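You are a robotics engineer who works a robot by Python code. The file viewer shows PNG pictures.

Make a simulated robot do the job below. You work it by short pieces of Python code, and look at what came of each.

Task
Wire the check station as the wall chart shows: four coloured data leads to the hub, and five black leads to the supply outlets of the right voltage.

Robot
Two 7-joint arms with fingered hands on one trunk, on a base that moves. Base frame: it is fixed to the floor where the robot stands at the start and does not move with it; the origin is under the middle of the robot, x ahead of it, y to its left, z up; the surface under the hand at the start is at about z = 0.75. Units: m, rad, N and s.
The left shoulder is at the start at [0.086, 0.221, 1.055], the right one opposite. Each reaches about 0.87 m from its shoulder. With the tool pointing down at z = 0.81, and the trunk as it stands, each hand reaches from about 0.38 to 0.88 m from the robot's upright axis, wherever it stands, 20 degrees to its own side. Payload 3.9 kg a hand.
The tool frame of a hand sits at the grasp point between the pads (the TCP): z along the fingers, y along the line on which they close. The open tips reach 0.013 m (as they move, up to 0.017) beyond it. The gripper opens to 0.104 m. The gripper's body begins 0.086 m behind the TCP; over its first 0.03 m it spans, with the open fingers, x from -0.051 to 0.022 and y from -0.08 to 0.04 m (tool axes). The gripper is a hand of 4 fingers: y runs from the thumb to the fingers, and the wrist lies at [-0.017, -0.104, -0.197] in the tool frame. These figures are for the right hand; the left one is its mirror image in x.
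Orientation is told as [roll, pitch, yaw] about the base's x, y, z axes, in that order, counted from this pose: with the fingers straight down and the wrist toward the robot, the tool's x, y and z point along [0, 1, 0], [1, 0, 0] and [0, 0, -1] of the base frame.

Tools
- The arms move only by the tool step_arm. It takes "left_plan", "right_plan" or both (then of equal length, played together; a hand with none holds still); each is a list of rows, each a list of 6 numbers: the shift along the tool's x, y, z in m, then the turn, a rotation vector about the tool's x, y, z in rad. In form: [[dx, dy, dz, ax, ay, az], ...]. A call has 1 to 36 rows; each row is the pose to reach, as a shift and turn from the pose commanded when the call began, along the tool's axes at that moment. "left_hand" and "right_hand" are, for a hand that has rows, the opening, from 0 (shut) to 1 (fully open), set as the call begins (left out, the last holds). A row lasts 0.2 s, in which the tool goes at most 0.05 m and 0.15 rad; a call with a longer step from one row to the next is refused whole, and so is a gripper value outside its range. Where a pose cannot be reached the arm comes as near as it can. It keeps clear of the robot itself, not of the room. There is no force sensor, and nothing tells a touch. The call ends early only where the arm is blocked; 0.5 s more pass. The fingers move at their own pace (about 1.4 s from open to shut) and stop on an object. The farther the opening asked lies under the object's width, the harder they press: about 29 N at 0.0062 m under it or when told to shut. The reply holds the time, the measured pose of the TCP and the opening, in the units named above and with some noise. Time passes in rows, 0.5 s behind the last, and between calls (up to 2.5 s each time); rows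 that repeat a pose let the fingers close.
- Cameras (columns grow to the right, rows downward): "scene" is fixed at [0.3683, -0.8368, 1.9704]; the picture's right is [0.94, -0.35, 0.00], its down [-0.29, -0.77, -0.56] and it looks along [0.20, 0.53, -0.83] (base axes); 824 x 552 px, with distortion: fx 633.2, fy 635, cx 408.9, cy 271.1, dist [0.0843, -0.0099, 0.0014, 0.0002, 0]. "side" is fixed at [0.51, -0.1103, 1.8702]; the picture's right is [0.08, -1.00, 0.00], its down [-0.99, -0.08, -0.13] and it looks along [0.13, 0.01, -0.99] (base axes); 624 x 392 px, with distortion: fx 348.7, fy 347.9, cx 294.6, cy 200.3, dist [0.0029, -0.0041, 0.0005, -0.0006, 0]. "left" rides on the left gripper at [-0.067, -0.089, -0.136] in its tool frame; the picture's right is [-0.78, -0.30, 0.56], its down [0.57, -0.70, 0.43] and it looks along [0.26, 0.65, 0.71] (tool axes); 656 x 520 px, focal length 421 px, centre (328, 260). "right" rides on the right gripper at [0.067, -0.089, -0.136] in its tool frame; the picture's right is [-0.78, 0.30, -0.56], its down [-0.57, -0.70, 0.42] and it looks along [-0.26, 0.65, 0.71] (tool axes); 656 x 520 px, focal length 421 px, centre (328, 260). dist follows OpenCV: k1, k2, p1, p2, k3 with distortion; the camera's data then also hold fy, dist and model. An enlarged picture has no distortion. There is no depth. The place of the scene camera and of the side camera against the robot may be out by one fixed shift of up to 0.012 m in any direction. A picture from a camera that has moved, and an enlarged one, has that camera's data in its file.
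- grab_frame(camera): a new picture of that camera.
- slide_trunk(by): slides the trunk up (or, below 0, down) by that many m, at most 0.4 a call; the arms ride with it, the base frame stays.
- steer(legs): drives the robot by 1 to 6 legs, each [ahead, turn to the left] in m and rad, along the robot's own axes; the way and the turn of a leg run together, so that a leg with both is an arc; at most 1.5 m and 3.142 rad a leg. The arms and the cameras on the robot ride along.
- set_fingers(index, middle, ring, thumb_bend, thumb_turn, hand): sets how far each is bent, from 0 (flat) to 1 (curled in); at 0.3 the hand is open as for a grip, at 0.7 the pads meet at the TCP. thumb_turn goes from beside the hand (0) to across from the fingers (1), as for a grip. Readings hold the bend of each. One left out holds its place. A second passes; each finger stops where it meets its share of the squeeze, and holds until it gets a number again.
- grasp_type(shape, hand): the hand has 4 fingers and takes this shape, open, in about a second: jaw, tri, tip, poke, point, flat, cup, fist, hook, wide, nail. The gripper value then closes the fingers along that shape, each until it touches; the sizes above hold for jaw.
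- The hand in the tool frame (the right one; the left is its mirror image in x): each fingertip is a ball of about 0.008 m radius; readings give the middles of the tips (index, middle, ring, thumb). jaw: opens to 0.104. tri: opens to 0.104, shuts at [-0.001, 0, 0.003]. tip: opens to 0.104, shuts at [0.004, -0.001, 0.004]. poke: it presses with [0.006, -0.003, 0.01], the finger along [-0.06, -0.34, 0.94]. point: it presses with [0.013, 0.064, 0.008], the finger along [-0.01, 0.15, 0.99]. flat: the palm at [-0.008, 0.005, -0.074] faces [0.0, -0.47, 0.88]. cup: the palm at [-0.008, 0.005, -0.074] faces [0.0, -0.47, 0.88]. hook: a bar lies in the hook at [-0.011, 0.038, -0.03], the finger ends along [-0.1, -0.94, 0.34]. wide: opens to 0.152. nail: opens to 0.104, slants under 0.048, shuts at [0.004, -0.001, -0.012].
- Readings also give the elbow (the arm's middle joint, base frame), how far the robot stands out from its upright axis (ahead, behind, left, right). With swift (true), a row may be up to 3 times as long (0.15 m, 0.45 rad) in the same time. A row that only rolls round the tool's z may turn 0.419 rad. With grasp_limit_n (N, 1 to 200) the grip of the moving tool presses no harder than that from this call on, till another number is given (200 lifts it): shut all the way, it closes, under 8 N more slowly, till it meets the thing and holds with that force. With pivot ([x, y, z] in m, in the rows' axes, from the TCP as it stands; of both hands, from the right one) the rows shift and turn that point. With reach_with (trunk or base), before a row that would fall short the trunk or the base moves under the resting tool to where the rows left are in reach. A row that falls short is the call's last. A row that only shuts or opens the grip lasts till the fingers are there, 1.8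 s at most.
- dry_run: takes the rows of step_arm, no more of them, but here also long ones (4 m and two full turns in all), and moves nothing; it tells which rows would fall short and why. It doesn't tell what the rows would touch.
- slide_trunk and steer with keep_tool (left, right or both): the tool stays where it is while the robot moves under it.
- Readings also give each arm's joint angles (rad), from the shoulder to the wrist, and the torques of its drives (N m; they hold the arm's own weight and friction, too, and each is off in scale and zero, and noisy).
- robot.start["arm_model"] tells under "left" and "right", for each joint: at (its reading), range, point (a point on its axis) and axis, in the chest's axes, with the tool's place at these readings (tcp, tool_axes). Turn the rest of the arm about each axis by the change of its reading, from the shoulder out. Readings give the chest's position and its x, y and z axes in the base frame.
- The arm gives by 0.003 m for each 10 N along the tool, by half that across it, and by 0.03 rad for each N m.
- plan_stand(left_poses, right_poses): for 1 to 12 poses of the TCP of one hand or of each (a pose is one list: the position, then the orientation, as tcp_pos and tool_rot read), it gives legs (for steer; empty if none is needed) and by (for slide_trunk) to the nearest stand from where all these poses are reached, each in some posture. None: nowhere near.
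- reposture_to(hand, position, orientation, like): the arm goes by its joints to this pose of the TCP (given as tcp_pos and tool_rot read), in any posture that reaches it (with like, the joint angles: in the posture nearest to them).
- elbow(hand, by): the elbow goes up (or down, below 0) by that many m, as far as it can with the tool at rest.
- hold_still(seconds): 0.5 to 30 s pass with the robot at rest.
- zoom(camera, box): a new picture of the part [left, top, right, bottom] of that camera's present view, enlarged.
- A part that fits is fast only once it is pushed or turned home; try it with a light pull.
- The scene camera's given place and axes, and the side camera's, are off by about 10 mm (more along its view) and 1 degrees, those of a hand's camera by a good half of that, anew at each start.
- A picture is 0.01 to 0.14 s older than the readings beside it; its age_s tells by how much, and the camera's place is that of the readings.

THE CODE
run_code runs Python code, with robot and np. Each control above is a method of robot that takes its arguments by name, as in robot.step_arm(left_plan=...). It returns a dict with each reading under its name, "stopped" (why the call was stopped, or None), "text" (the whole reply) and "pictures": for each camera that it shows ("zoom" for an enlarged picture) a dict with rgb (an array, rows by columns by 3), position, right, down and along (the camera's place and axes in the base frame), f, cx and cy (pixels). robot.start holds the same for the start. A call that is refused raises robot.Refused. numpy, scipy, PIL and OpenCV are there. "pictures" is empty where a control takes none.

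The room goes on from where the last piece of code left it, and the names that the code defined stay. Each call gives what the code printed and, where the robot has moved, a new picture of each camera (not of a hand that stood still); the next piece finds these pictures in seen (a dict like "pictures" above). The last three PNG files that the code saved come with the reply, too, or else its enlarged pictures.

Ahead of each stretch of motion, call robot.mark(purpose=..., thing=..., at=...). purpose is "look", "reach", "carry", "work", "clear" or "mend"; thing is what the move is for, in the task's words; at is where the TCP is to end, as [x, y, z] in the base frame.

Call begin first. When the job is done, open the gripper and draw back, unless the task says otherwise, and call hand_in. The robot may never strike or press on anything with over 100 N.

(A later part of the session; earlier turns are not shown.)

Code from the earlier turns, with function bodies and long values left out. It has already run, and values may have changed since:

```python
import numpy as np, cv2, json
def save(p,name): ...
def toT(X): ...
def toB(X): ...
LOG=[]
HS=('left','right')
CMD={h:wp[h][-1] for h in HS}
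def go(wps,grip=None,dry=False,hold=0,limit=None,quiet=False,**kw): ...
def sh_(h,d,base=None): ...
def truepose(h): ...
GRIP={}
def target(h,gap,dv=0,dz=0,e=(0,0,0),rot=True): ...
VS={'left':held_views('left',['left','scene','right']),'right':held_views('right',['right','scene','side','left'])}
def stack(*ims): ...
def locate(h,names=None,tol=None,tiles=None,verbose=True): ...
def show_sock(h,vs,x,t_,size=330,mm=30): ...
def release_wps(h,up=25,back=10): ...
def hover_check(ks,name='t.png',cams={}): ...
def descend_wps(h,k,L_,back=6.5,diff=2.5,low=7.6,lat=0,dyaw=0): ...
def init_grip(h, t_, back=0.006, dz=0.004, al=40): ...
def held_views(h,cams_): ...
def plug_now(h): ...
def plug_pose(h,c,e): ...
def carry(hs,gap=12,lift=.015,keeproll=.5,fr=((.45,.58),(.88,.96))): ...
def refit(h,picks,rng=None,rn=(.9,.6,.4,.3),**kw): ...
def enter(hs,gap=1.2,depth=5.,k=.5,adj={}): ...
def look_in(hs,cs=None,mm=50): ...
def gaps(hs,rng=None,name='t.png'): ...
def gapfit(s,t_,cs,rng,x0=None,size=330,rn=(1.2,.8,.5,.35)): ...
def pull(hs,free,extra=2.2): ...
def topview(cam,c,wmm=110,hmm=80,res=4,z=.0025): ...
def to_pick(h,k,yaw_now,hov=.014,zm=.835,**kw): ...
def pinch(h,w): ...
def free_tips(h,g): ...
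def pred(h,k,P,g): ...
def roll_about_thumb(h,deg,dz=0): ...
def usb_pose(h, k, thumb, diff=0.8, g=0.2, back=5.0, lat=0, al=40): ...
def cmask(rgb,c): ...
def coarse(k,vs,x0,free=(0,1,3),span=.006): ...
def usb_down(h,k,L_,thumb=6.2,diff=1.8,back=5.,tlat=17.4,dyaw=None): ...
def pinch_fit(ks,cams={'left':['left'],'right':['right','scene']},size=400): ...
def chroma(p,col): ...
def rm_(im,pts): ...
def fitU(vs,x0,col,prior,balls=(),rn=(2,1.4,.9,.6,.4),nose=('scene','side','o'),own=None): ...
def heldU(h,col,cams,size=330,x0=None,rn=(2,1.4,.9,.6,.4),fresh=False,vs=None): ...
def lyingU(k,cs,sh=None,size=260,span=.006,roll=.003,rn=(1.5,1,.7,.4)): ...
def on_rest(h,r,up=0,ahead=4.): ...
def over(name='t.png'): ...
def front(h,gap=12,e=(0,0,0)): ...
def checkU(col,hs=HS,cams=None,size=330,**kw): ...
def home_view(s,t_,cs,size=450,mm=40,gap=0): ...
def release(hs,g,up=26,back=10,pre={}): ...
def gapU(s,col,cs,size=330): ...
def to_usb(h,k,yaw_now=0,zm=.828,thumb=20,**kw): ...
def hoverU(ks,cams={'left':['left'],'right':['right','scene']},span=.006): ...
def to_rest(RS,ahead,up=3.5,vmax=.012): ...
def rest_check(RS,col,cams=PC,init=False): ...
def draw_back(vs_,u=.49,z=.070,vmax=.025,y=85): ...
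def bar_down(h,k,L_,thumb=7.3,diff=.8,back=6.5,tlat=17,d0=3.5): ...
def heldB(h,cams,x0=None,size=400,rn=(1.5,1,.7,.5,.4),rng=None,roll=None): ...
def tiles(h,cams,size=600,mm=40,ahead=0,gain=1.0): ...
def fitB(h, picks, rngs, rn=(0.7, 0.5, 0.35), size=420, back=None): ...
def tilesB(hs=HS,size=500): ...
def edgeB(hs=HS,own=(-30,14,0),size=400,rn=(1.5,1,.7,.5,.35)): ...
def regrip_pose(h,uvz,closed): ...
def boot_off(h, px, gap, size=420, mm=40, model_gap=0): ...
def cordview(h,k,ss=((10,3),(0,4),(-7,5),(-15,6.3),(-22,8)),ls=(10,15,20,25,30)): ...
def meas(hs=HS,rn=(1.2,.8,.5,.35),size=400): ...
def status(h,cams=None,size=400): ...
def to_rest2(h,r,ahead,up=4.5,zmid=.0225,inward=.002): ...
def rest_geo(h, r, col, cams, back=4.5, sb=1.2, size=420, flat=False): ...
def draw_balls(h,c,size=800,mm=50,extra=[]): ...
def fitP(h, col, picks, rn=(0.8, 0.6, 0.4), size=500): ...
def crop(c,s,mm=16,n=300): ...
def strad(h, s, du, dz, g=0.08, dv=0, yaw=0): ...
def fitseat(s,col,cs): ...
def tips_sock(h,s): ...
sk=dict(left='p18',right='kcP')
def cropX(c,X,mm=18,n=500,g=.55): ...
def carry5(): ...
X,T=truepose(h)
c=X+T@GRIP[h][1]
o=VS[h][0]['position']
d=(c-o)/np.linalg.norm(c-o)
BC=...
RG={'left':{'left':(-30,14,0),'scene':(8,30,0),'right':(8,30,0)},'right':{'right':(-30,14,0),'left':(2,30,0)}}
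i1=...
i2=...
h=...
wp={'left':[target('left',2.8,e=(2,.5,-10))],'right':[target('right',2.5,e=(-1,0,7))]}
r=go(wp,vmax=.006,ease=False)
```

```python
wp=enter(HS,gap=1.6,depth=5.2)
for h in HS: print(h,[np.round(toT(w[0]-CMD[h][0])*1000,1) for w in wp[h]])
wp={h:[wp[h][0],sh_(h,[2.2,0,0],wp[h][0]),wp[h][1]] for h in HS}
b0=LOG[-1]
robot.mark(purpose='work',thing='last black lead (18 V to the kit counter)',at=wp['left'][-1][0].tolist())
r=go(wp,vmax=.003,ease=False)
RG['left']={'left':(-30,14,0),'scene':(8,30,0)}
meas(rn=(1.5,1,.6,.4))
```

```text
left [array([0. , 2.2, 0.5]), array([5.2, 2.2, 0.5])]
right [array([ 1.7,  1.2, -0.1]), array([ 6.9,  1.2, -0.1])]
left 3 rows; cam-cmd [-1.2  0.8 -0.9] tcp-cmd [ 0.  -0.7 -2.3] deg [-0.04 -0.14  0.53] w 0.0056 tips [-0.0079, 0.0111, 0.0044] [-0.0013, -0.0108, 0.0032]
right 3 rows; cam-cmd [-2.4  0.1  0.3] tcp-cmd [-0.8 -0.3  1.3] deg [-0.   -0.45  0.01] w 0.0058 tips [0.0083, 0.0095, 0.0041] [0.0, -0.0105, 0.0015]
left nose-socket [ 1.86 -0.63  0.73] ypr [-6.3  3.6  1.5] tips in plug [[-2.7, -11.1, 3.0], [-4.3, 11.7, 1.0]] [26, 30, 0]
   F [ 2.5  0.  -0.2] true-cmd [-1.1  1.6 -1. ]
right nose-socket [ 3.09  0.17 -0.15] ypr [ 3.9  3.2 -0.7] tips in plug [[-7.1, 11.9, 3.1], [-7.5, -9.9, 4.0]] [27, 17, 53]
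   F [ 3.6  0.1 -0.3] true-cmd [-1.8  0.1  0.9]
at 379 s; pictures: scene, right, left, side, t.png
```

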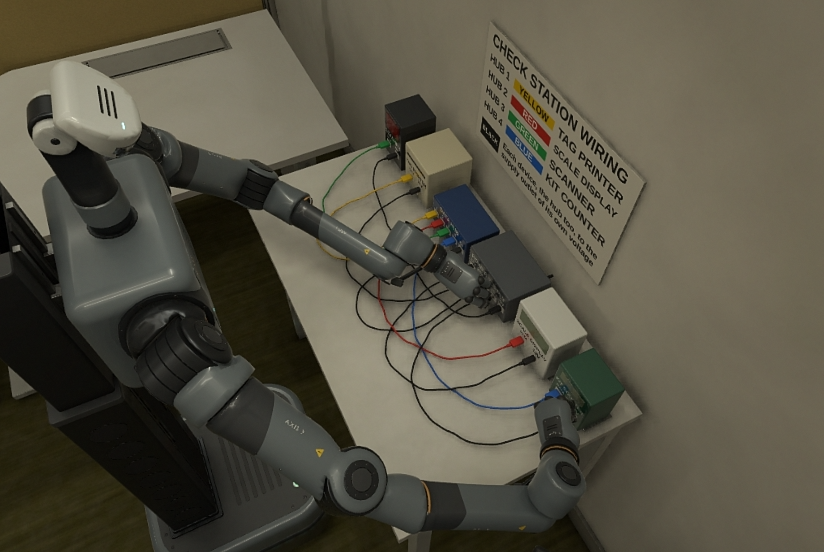

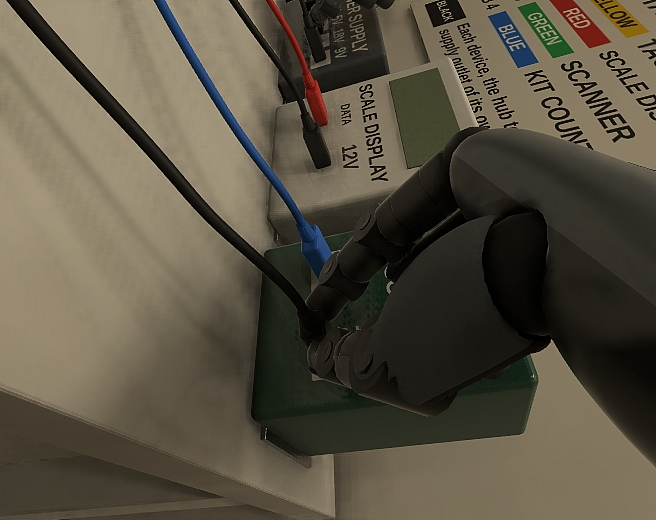

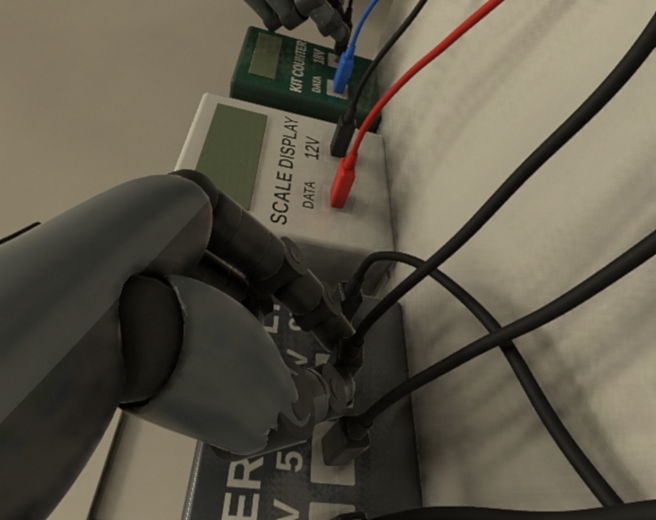

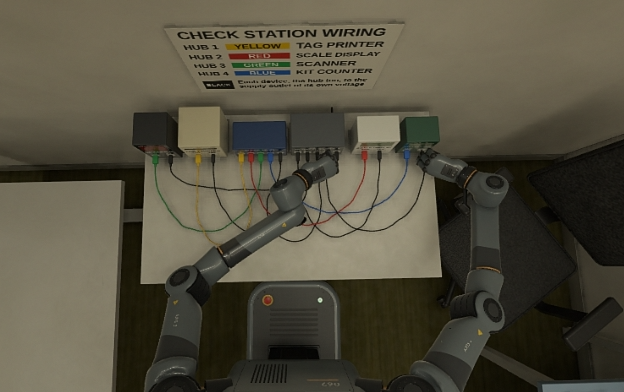

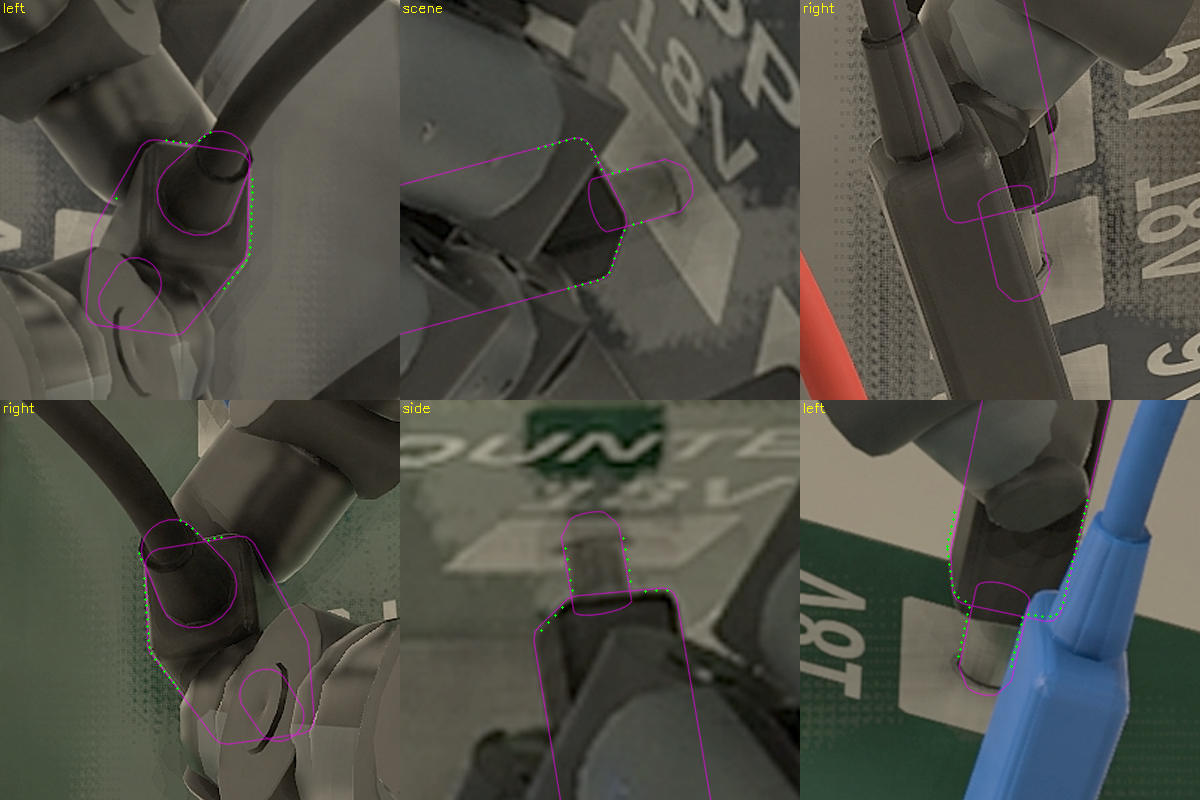

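```python
h='left'
wp={h:[sh_(h,[2.5,-1.8,-.7]),sh_(h,[6,-2.4,-1]),sh_(h,[10,-2.5,-1])]}
robot.mark(purpose='work',thing='last black lead into the 18 V outlet',at=wp[h][-1][0].tolist())
r=go(wp,vmax=.004,ease=False)
save(status(h),'t.png')
```

```text
left 3 rows; cam-cmd [-3.   2.2 -1.8] tcp-cmd [-3.   1.4 -3.4] deg [-0.04 -0.01  0.62] w 0.0062 tips [-0.0081, 0.0099, 0.0035] [0.0012, -0.01, 0.0023]
left F [13.  -5.8 -2.6] true-cmd [-3.6  1.3 -1.5]
right F [1.8 2.4 0.5] true-cmd [-2.4 -0.4  2. ]
at 380 s; pictures: scene, left, side, t.png
```

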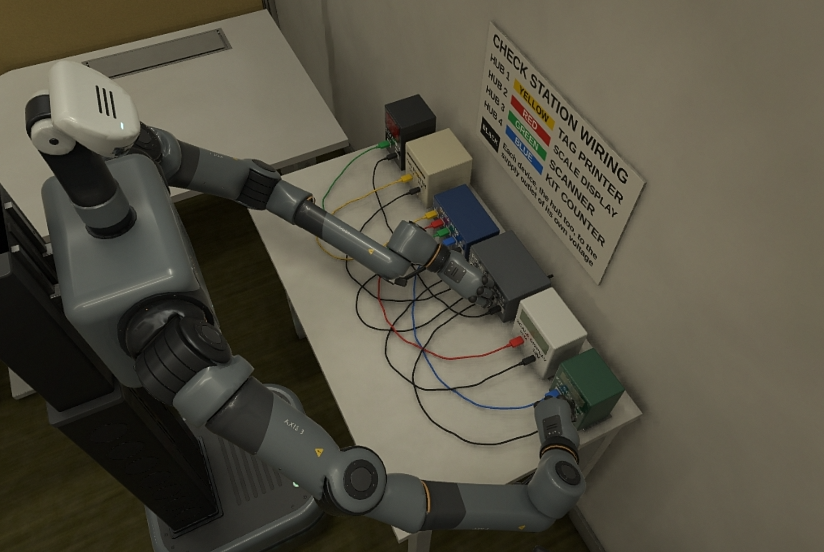

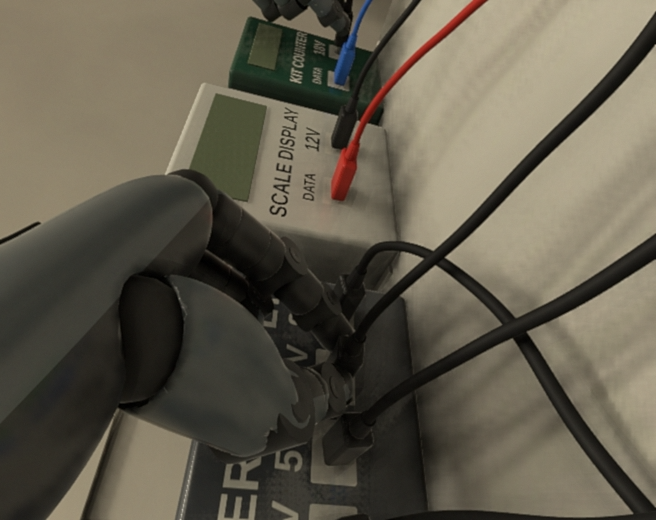

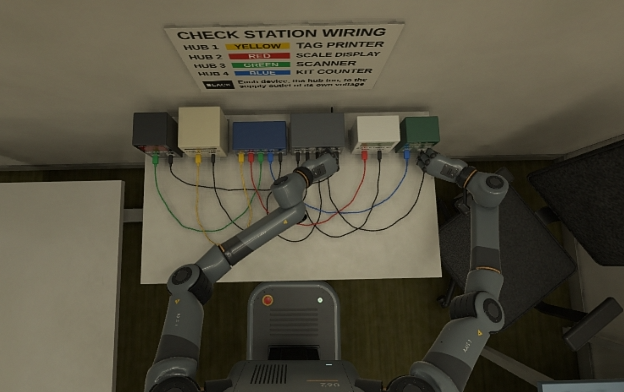

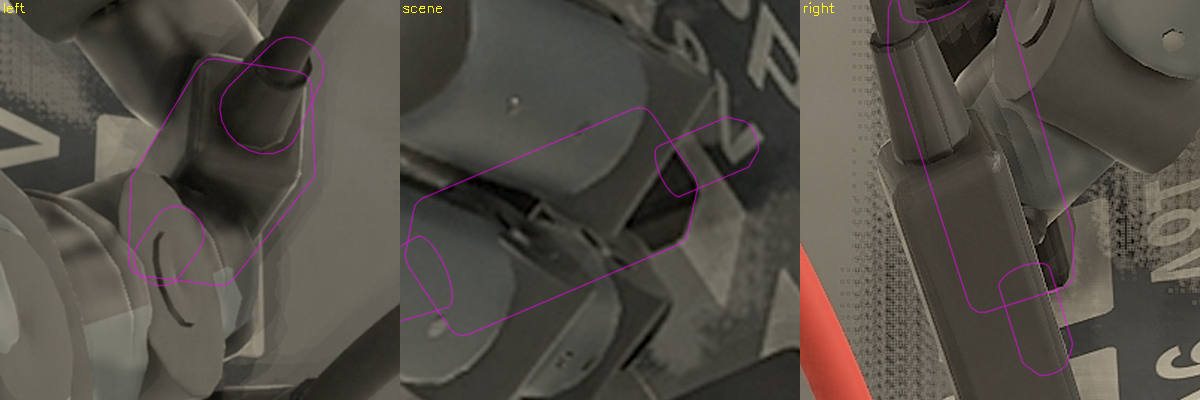

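```python
h='right'
wp={h:[sh_(h,[2.5,1.2,-1]),sh_(h,[6,1.3,-1.6]),sh_(h,[10,1.,-1.8])]}
robot.mark(purpose='work',thing='last black lead into the kit counter',at=wp[h][-1][0].tolist())
r=go(wp,vmax=.004,ease=False)
save(stack(status(h),home_view('p18','B',BC['left'],size=400)),'t.png')
```

```text
right 3 rows; cam-cmd [-6.  -1.2  3. ] tcp-cmd [-4.9 -1.3  2.7] deg [-0.05 -0.43 -0.12] w 0.006 tips [0.0074, 0.0086, 0.0043] [-0.0008, -0.0111, 0.002]
left F [ 5.5 -1.2  2. ] true-cmd [-3.6  1.2 -1.1]
right F [10.4  2.3 -2.1] true-cmd [-5.7 -0.5  2.3]
at 381 s; pictures: scene, right, side, t.png
```

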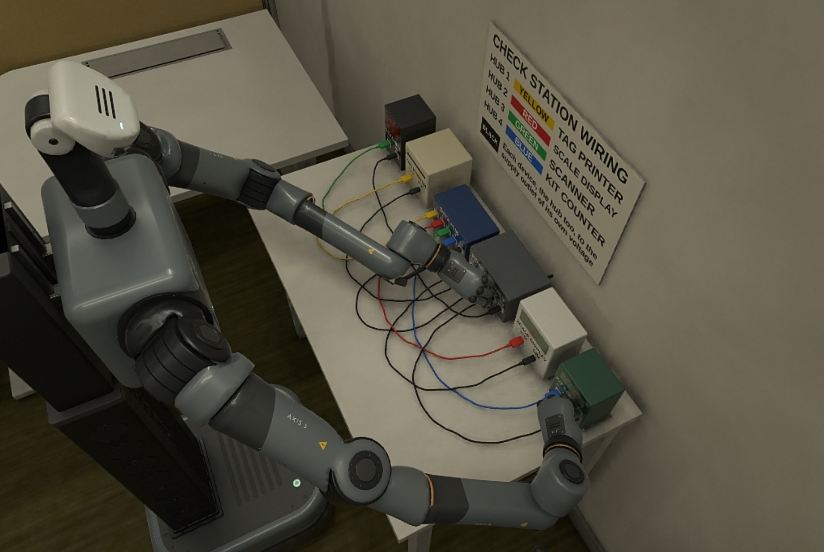

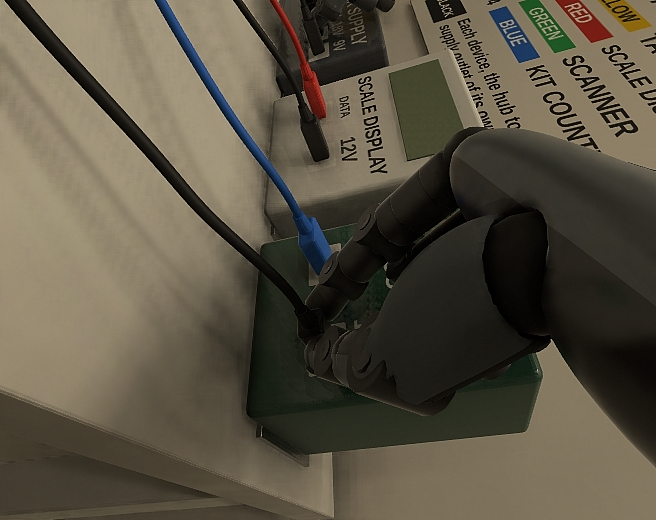

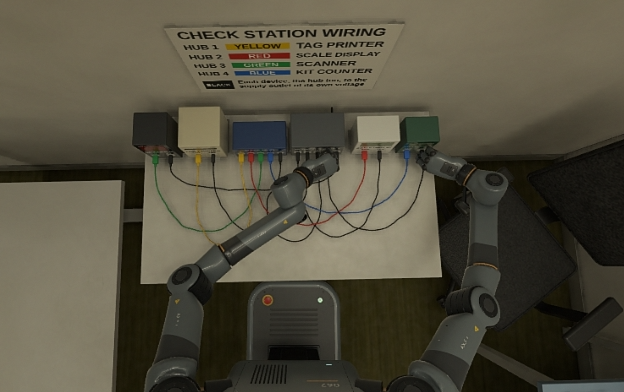

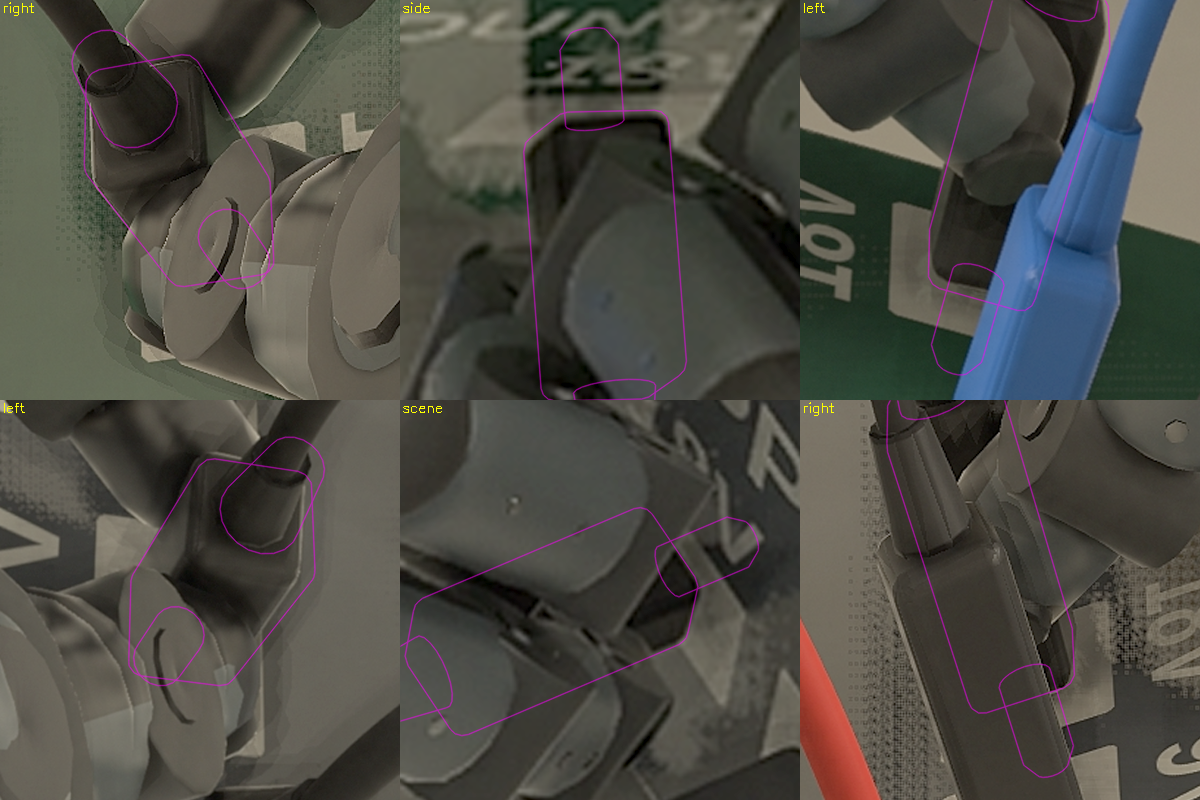

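```python
wp={'left':[sh_('left',[2.5,-.4,-.6])],'right':[sh_('right',[3,.2,-.5])]}
robot.mark(purpose='work',thing='last black lead (press home)',at=wp['right'][-1][0].tolist())
r=go(wp,vmax=.003,ease=False)
save(stack(status('right'),home_view('p18','B',BC['left'],size=400)),'t.png')
```

```text
left 2 rows; cam-cmd [-5.1  2.5 -0.7] tcp-cmd [-5.1  1.8 -2.3] deg [ 0.01 -0.09  0.53] w 0.0061 tips [-0.0081, 0.0099, 0.0035] [-0.0001, -0.0098, 0.0018]
right 2 rows; cam-cmd [-7.  -0.4  2. ] tcp-cmd [-7.7 -1.3  1.8] deg [-0.02 -0.4   0.03] w 0.0061 tips [0.0083, 0.0102, 0.004] [0.0002, -0.0123, 0.002]
left F [13.2 -4.9 -0.7] true-cmd [-5.7  1.6 -0.3]
right F [13.6  1.8 -2. ] true-cmd [-7.1 -0.3  2.4]
at 382 s; pictures: scene, side, t.png
```

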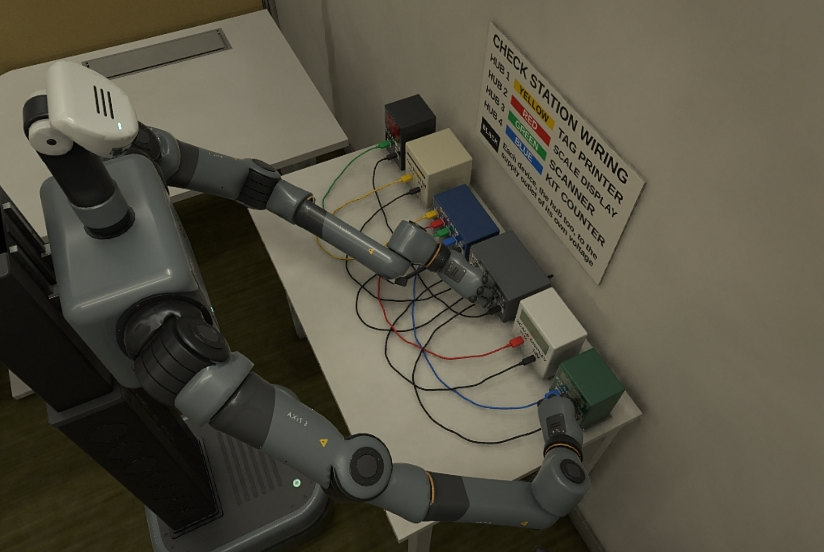

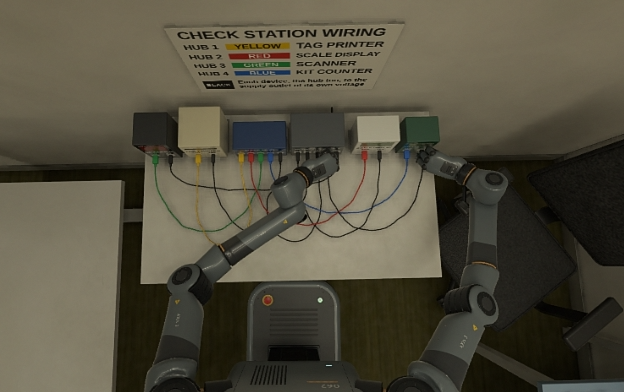

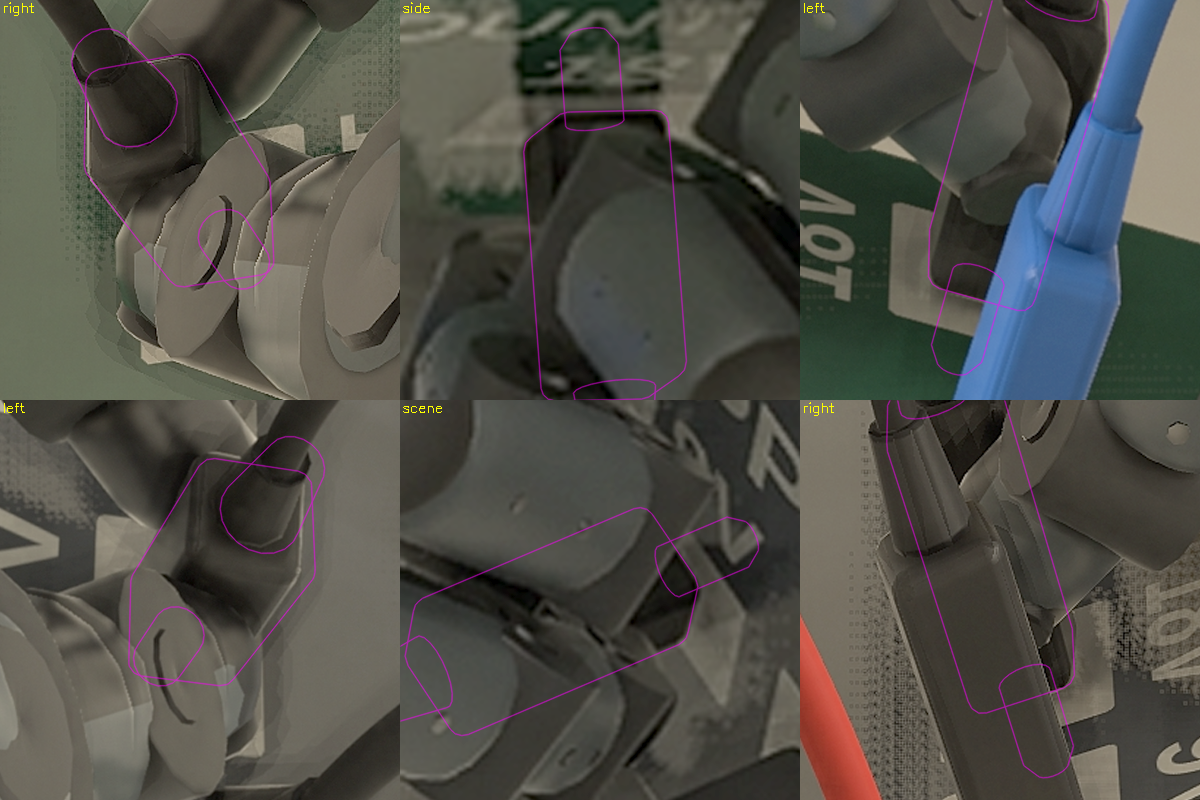

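```python
wp={'left':[sh_('left',[-8.2,1.2,1])],'right':[sh_('right',[-10,0,1.8])]}
robot.mark(purpose='work',thing='last black lead (light pull)',at=wp['right'][-1][0].tolist())
r=go(wp,vmax=.005,ease=False)
save(stack(status('right'),home_view('p18','B',BC['left'],size=400)),'t.png')
for h in HS:
    L_=tips_sock(h,sk[h])
```

```text
left 3 rows; cam-cmd [ 1.5  1.3 -2.9] tcp-cmd [ 1.8 -0.2 -2.5] deg [-0.07 -0.06  0.69] w 0.0054 tips [-0.0081, 0.0099, 0.0035] [0.0006, -0.0099, 0.0014]
right 3 rows; cam-cmd [ 0.3  0.9 -0.5] tcp-cmd [ 1.7 -0.4  0.6] deg [ 0.01 -0.65 -0.04] w 0.006 tips [0.0083, 0.0102, 0.004] [-0.001, -0.0108, 0.0023]
left F [-3.5  0.8  1.7] true-cmd [ 1.   1.1 -2.1]
right F [-1.2  3.  -1.5] true-cmd [1.4 0.4 0.1]
left tips seen [-0.008   0.0101  0.0033] [ 0.0008 -0.0117  0.0022] read [-0.0081  0.0099  0.0035] [ 0.0006 -0.0099  0.0014]
tips rel p18 [[-19.1, -10.4, 4.5], [-16.6, 13.0, 4.4]] mid [-17.9   1.3   4.5] true-cmd [ 1.1  1.1 -2.1]
right tips seen [0.0065 0.0114 0.0023] [-0.0007 -0.0112  0.0027] read [0.0083 0.0102 0.004 ] [-0.001  -0.0108  0.0023]
tips rel kcP [[-20.8, 12.8, 5.6], [-19.0, -10.7, 3.3]] mid [-19.9   1.    4.5] true-cmd [1.4 0.3 0.1]
at 383 s; pictures: scene, side, t.png
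```

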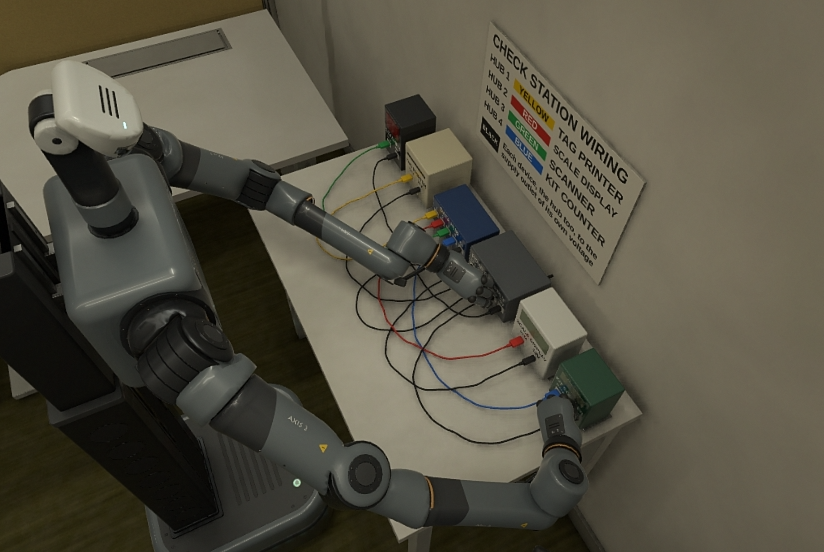

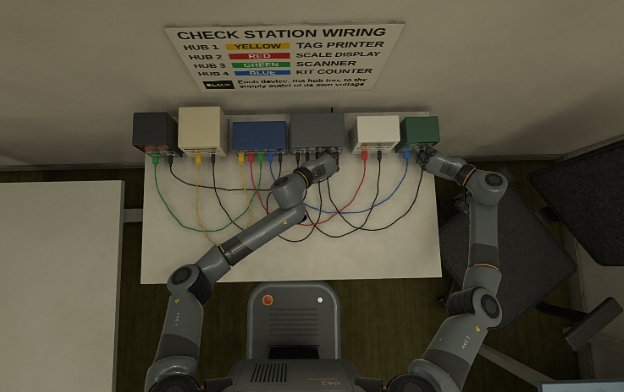

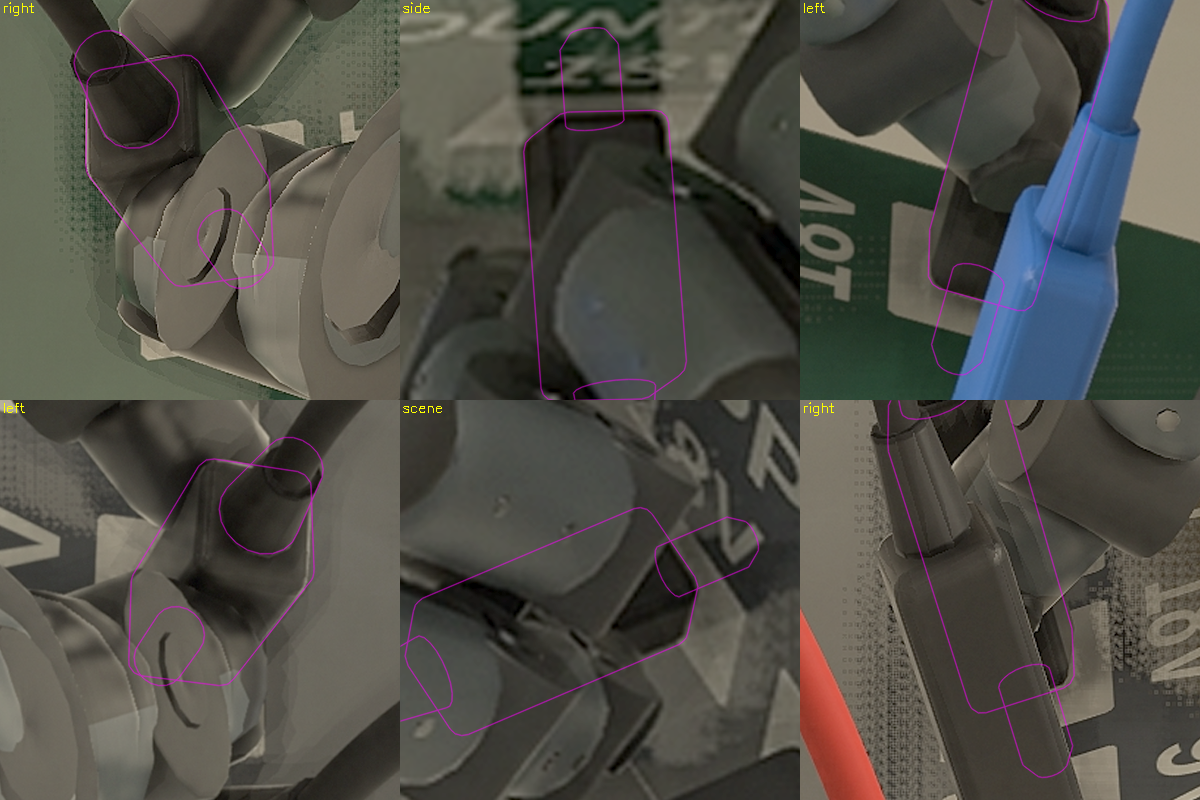

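```python
wp={'left':[sh_('left',[.8,-.6,0]),sh_('left',[0,-1.3,1.5]),sh_('left',[-4,-1.4,12]),sh_('left',[-16,-1.4,30])],
    'right':[sh_('right',[1,0,0]),sh_('right',[0,0,1.5]),sh_('right',[-4,0,12]),sh_('right',[-16,0,30])]}
robot.mark(purpose='clear',thing='the plugged-in black lead',at=wp['right'][-1][0].tolist())
r=go(wp,grip={'left':.135,'right':.18},vmax=.014,ease=False)
for h in HS: locate(h)
fitseat('kcD','b',['right','left','scene','side']); fitseat('sdD','r',['right','left','scene','side'])
save(stack(np.hstack([crop('left',s) for s in ['kcP','kcD','sdP','sdD']]),np.hstack([crop('right',s) for s in ['kcP','kcD','sdP','sdD']]),np.hstack([crop('scene',s) for s in ['p18','kcD','p9','p5']]),np.hstack([crop('right',s) for s in ['p9','p18']]+[crop('left',s) for s in ['p18','p5']])),'t.png')
```

```text
left 5 rows; cam-cmd [0.2 0.6 0.7] tcp-cmd [ 0.8  0.5 -1.5] deg [-0.08 -0.03  0.4 ] w 0.0151 tips [-0.0076, 0.0141, 0.0047] [-0.0001, -0.016, 0.0026]
right 5 rows; cam-cmd [0.2 0.5 0.3] tcp-cmd [ 0.4  0.5 -0.3] deg [ 0.08 -0.54 -0.01] w 0.0188 tips [0.0077, 0.0157, 0.005] [-0.0003, -0.0187, 0.0021]
left located p5:41/0.04 p18:40/0.05 p9:35/0.02 kcD:36/0.07 kcP:24/0.04 shift [ 0.5   0.18 -0.79] mrad [-0.  -0.2  0. ]
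right located p12:12/0.04 p24:22/0.02 p5:20/0.01 p18:22/0.02 p9:37/0.03 kcD:38/0.03 kcP:33/0.07 shift [-0.05  1.31 -0.44] mrad [ 0.5 -1.  -1. ]
kcD gap mm 0.37 angles [-1.4 -2.  -1.7] boot [-34.4   1.1  -1.3]
sdD gap mm 0.00 angles [ 0.1  0.5 -0.9] boot [-34.1   0.2   0.4]
at 385 s; pictures: scene, right, left, side, t.png
```

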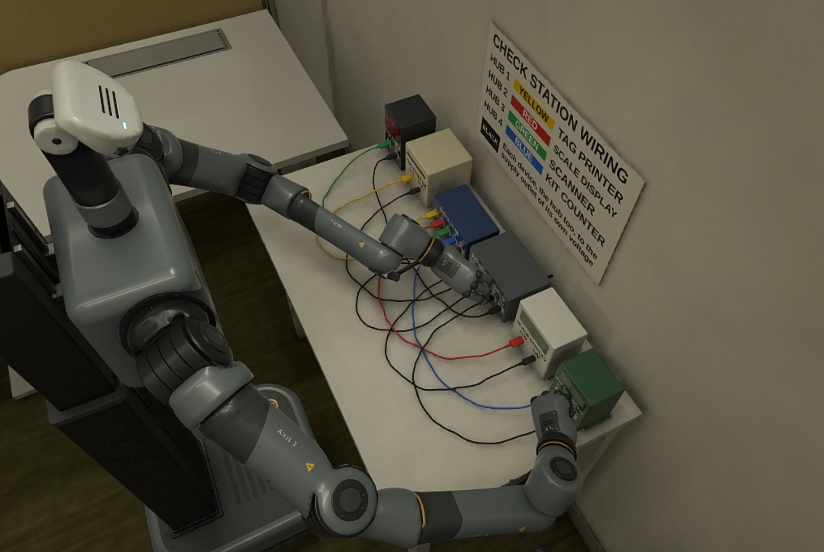

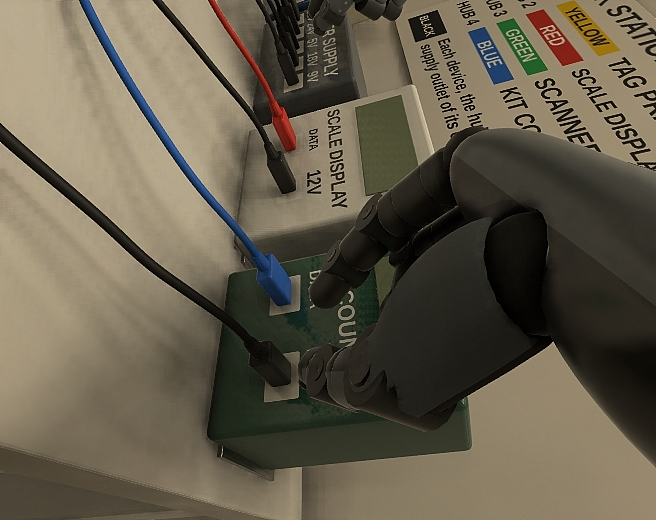

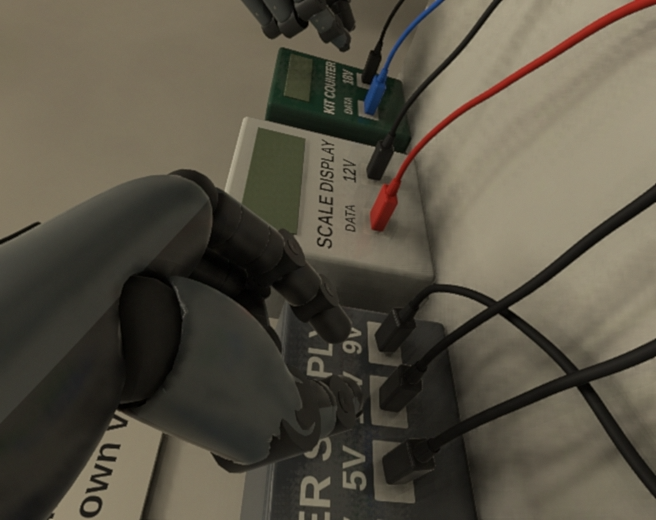

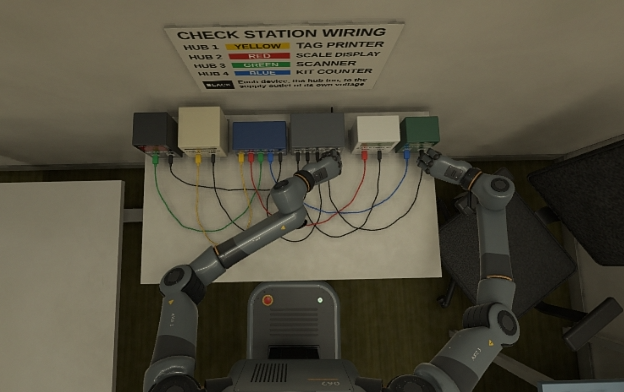

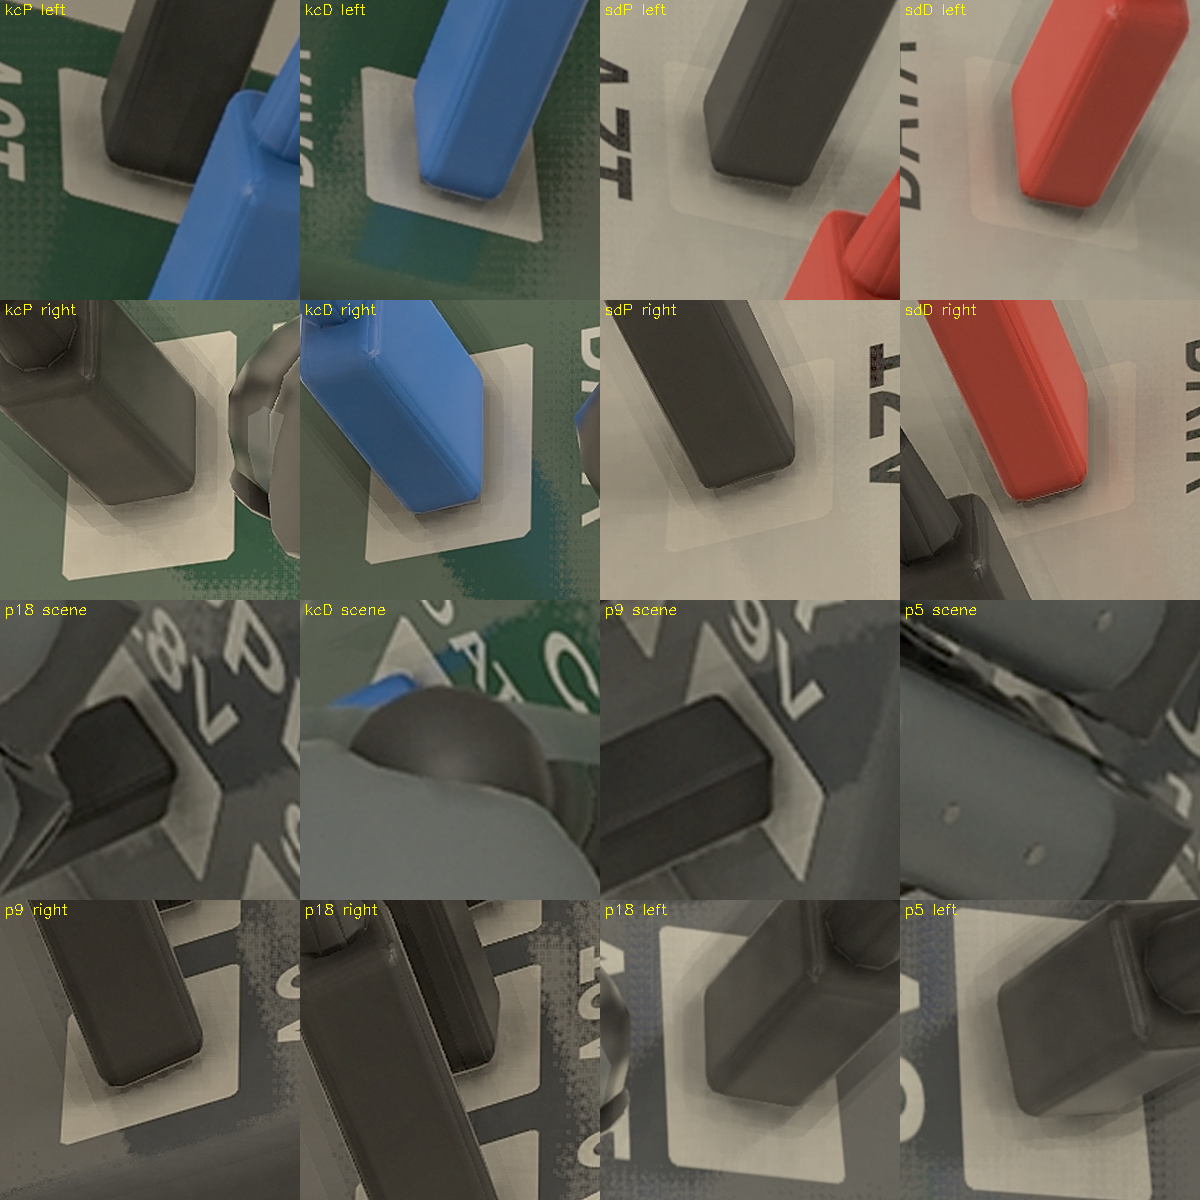

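```python
ims=[]
for s,cs in [('p9',['right','scene','left']),('p18',['left','scene','right']),('sdP',['right','scene','left']),('kcP',['right','left','side'])]:
    x,im=gapfit(s,'B',cs,{c:(-30,13,30) if c!='side' else (-30,13,30) for c in cs},size=330,rn=(1.5,1,.6,.4)); ims.append(im)
save(stack(*ims),'t.png')
```

```text
p9 gap mm 0.20 angles [  0.9   0.2 -11. ]
p18 gap mm 0.17 angles [1.8 0.4 4.6]
sdP gap mm 0.22 angles [-1.4  0.1 -2.6]
kcP gap mm -0.38 angles [-1.   0.4 -2. ]
at 385 s; pictures: t.png
```

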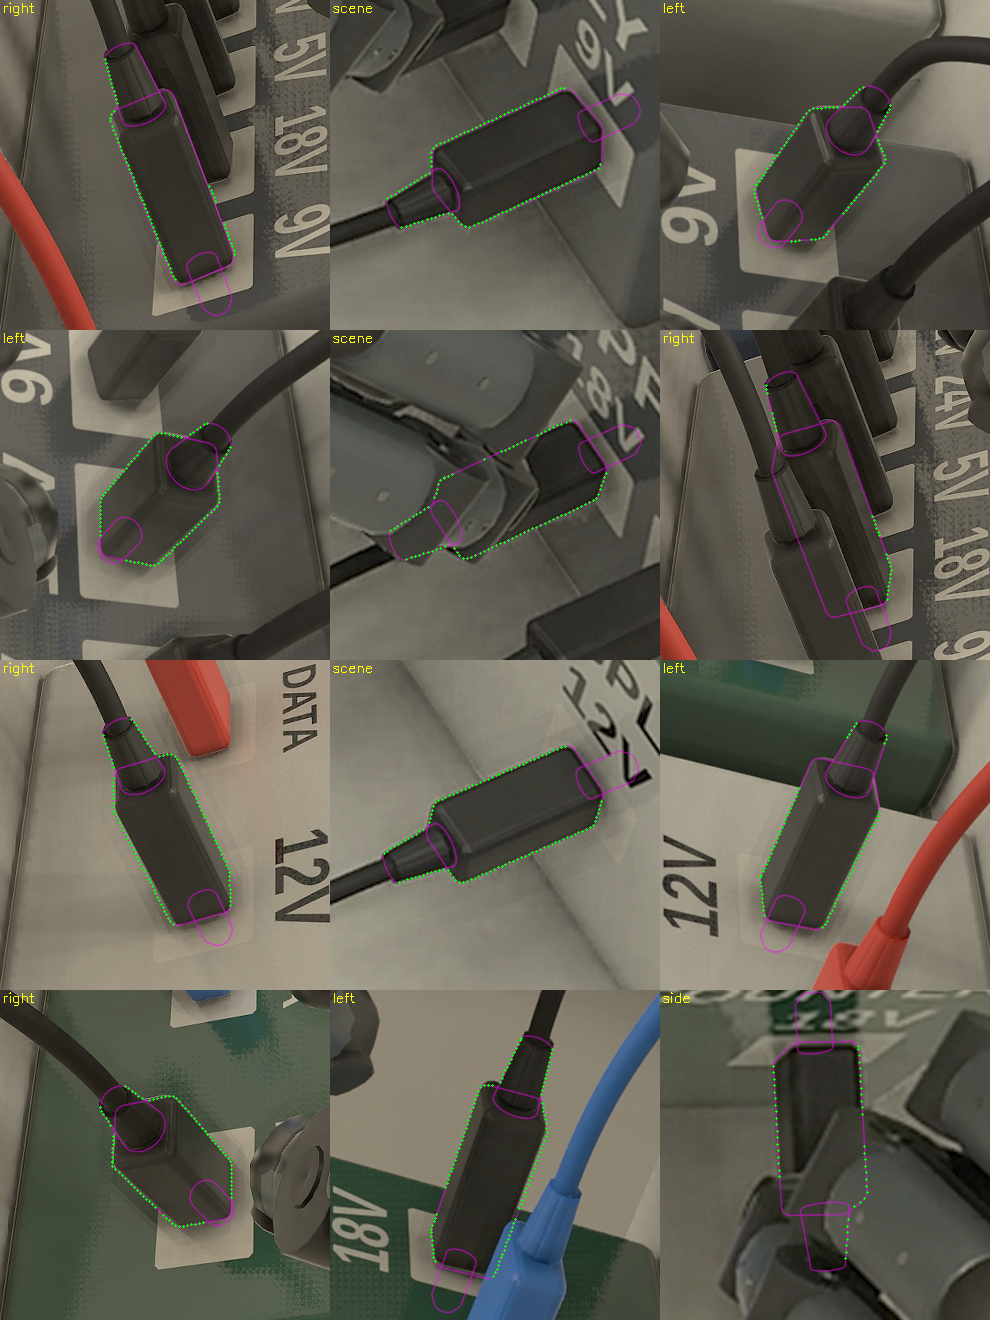

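```python
for h in HS:
    X,T=truepose(h); s=1 if h=='right' else -1
    for t in ([.012*s,.059,.003],[0,-.06,.001]): print(h,np.round(toT(X+T@np.array(t)),3))
wp={}
for h,vs_ in [('left',(-.26,-.06,.17)),('right',(-.57,-.48,-.38))]:
    X,T=CMD[h]; wp[h]=[(toB(np.array([u,v,z])),T) for u,v,z in zip((.725,.62,.54),vs_,(.875,.94,.96))]
r=go(wp,dry=True); print(r['text'])
```

```text
left [ 0.77  -0.334  0.839]
left [ 0.76  -0.218  0.814]
right [ 0.767 -0.517  0.836]
right [ 0.755 -0.633  0.811]
15 rows; every row is in reach
every row is in reach
left fingertips at the last pose, as now bent (base frame): [[0.522, 0.203, 0.951], [0.498, 0.23, 0.995], [0.506, 0.24, 1.011], [0.52, 0.234, 0.948]]
right fingertips at the last pose, as now bent (base frame): [[0.57, -0.31, 0.954], [0.551, -0.342, 0.999], [0.561, -0.351, 1.015], [0.571, -0.345, 0.952]]
at 385 s; pictures: scene, side
```

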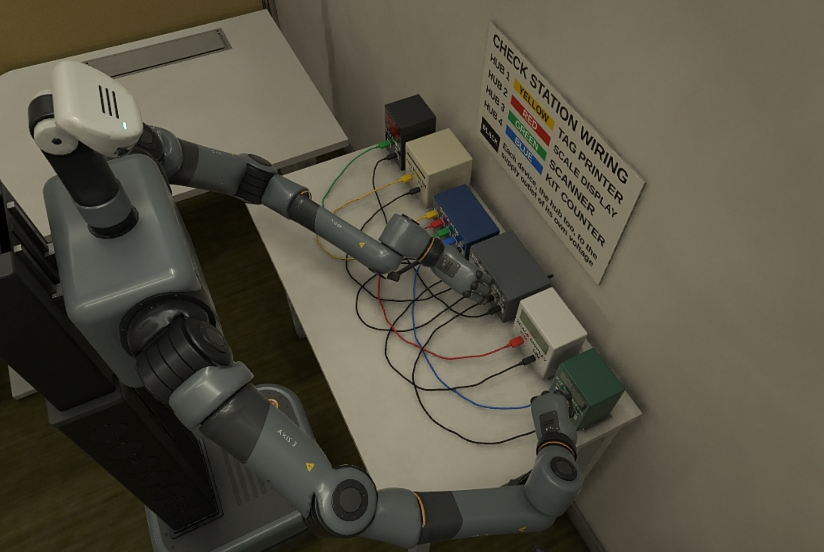

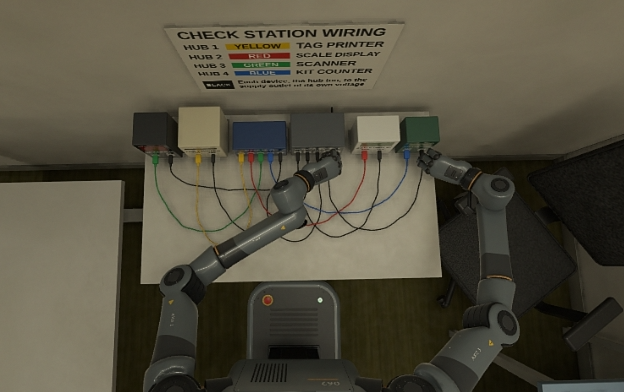

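```python
robot.mark(purpose='clear',thing='the wired check station',at=wp['left'][-1][0].tolist())
r=go(wp,grip={h:1. for h in HS})
S=['scD','scP','prD','prP','h1','h2','h3','h4','hP','p12','p24','p5','p18','p9','sdD','sdP','kcD','kcP']
ims=[crop('scene',s,mm=20,n=250) for s in S]
save(np.vstack([np.hstack(ims[i:i+6]) for i in range(0,18,6)]),'t.png')
over('t2.png')
ims=[crop('side',s,mm=25,n=250) for s in S]
save(np.vstack([np.hstack(ims[i:i+6]) for i in range(0,18,6)]),'t3.png')
```

```text
left 15 rows; cam-cmd [-0.7  0.1 -4.7] tcp-cmd [ 0.6 -1.1 -4.5] deg [-0.19 -0.08  0.38] w 0.0925 tips [-0.0119, 0.0574, 0.0029] [0.0001, -0.0598, 0.0006]
right 15 rows; cam-cmd [-2.8  1.1 -2.3] tcp-cmd [-1.4  1.  -1.9] deg [ 0.05 -0.57  0.05] w 0.0945 tips [0.0122, 0.0539, 0.0035] [-0.0005, -0.0599, 0.0006]
at 403 s; pictures: scene, right, left, side, t.png, t2.png, t3.png
```

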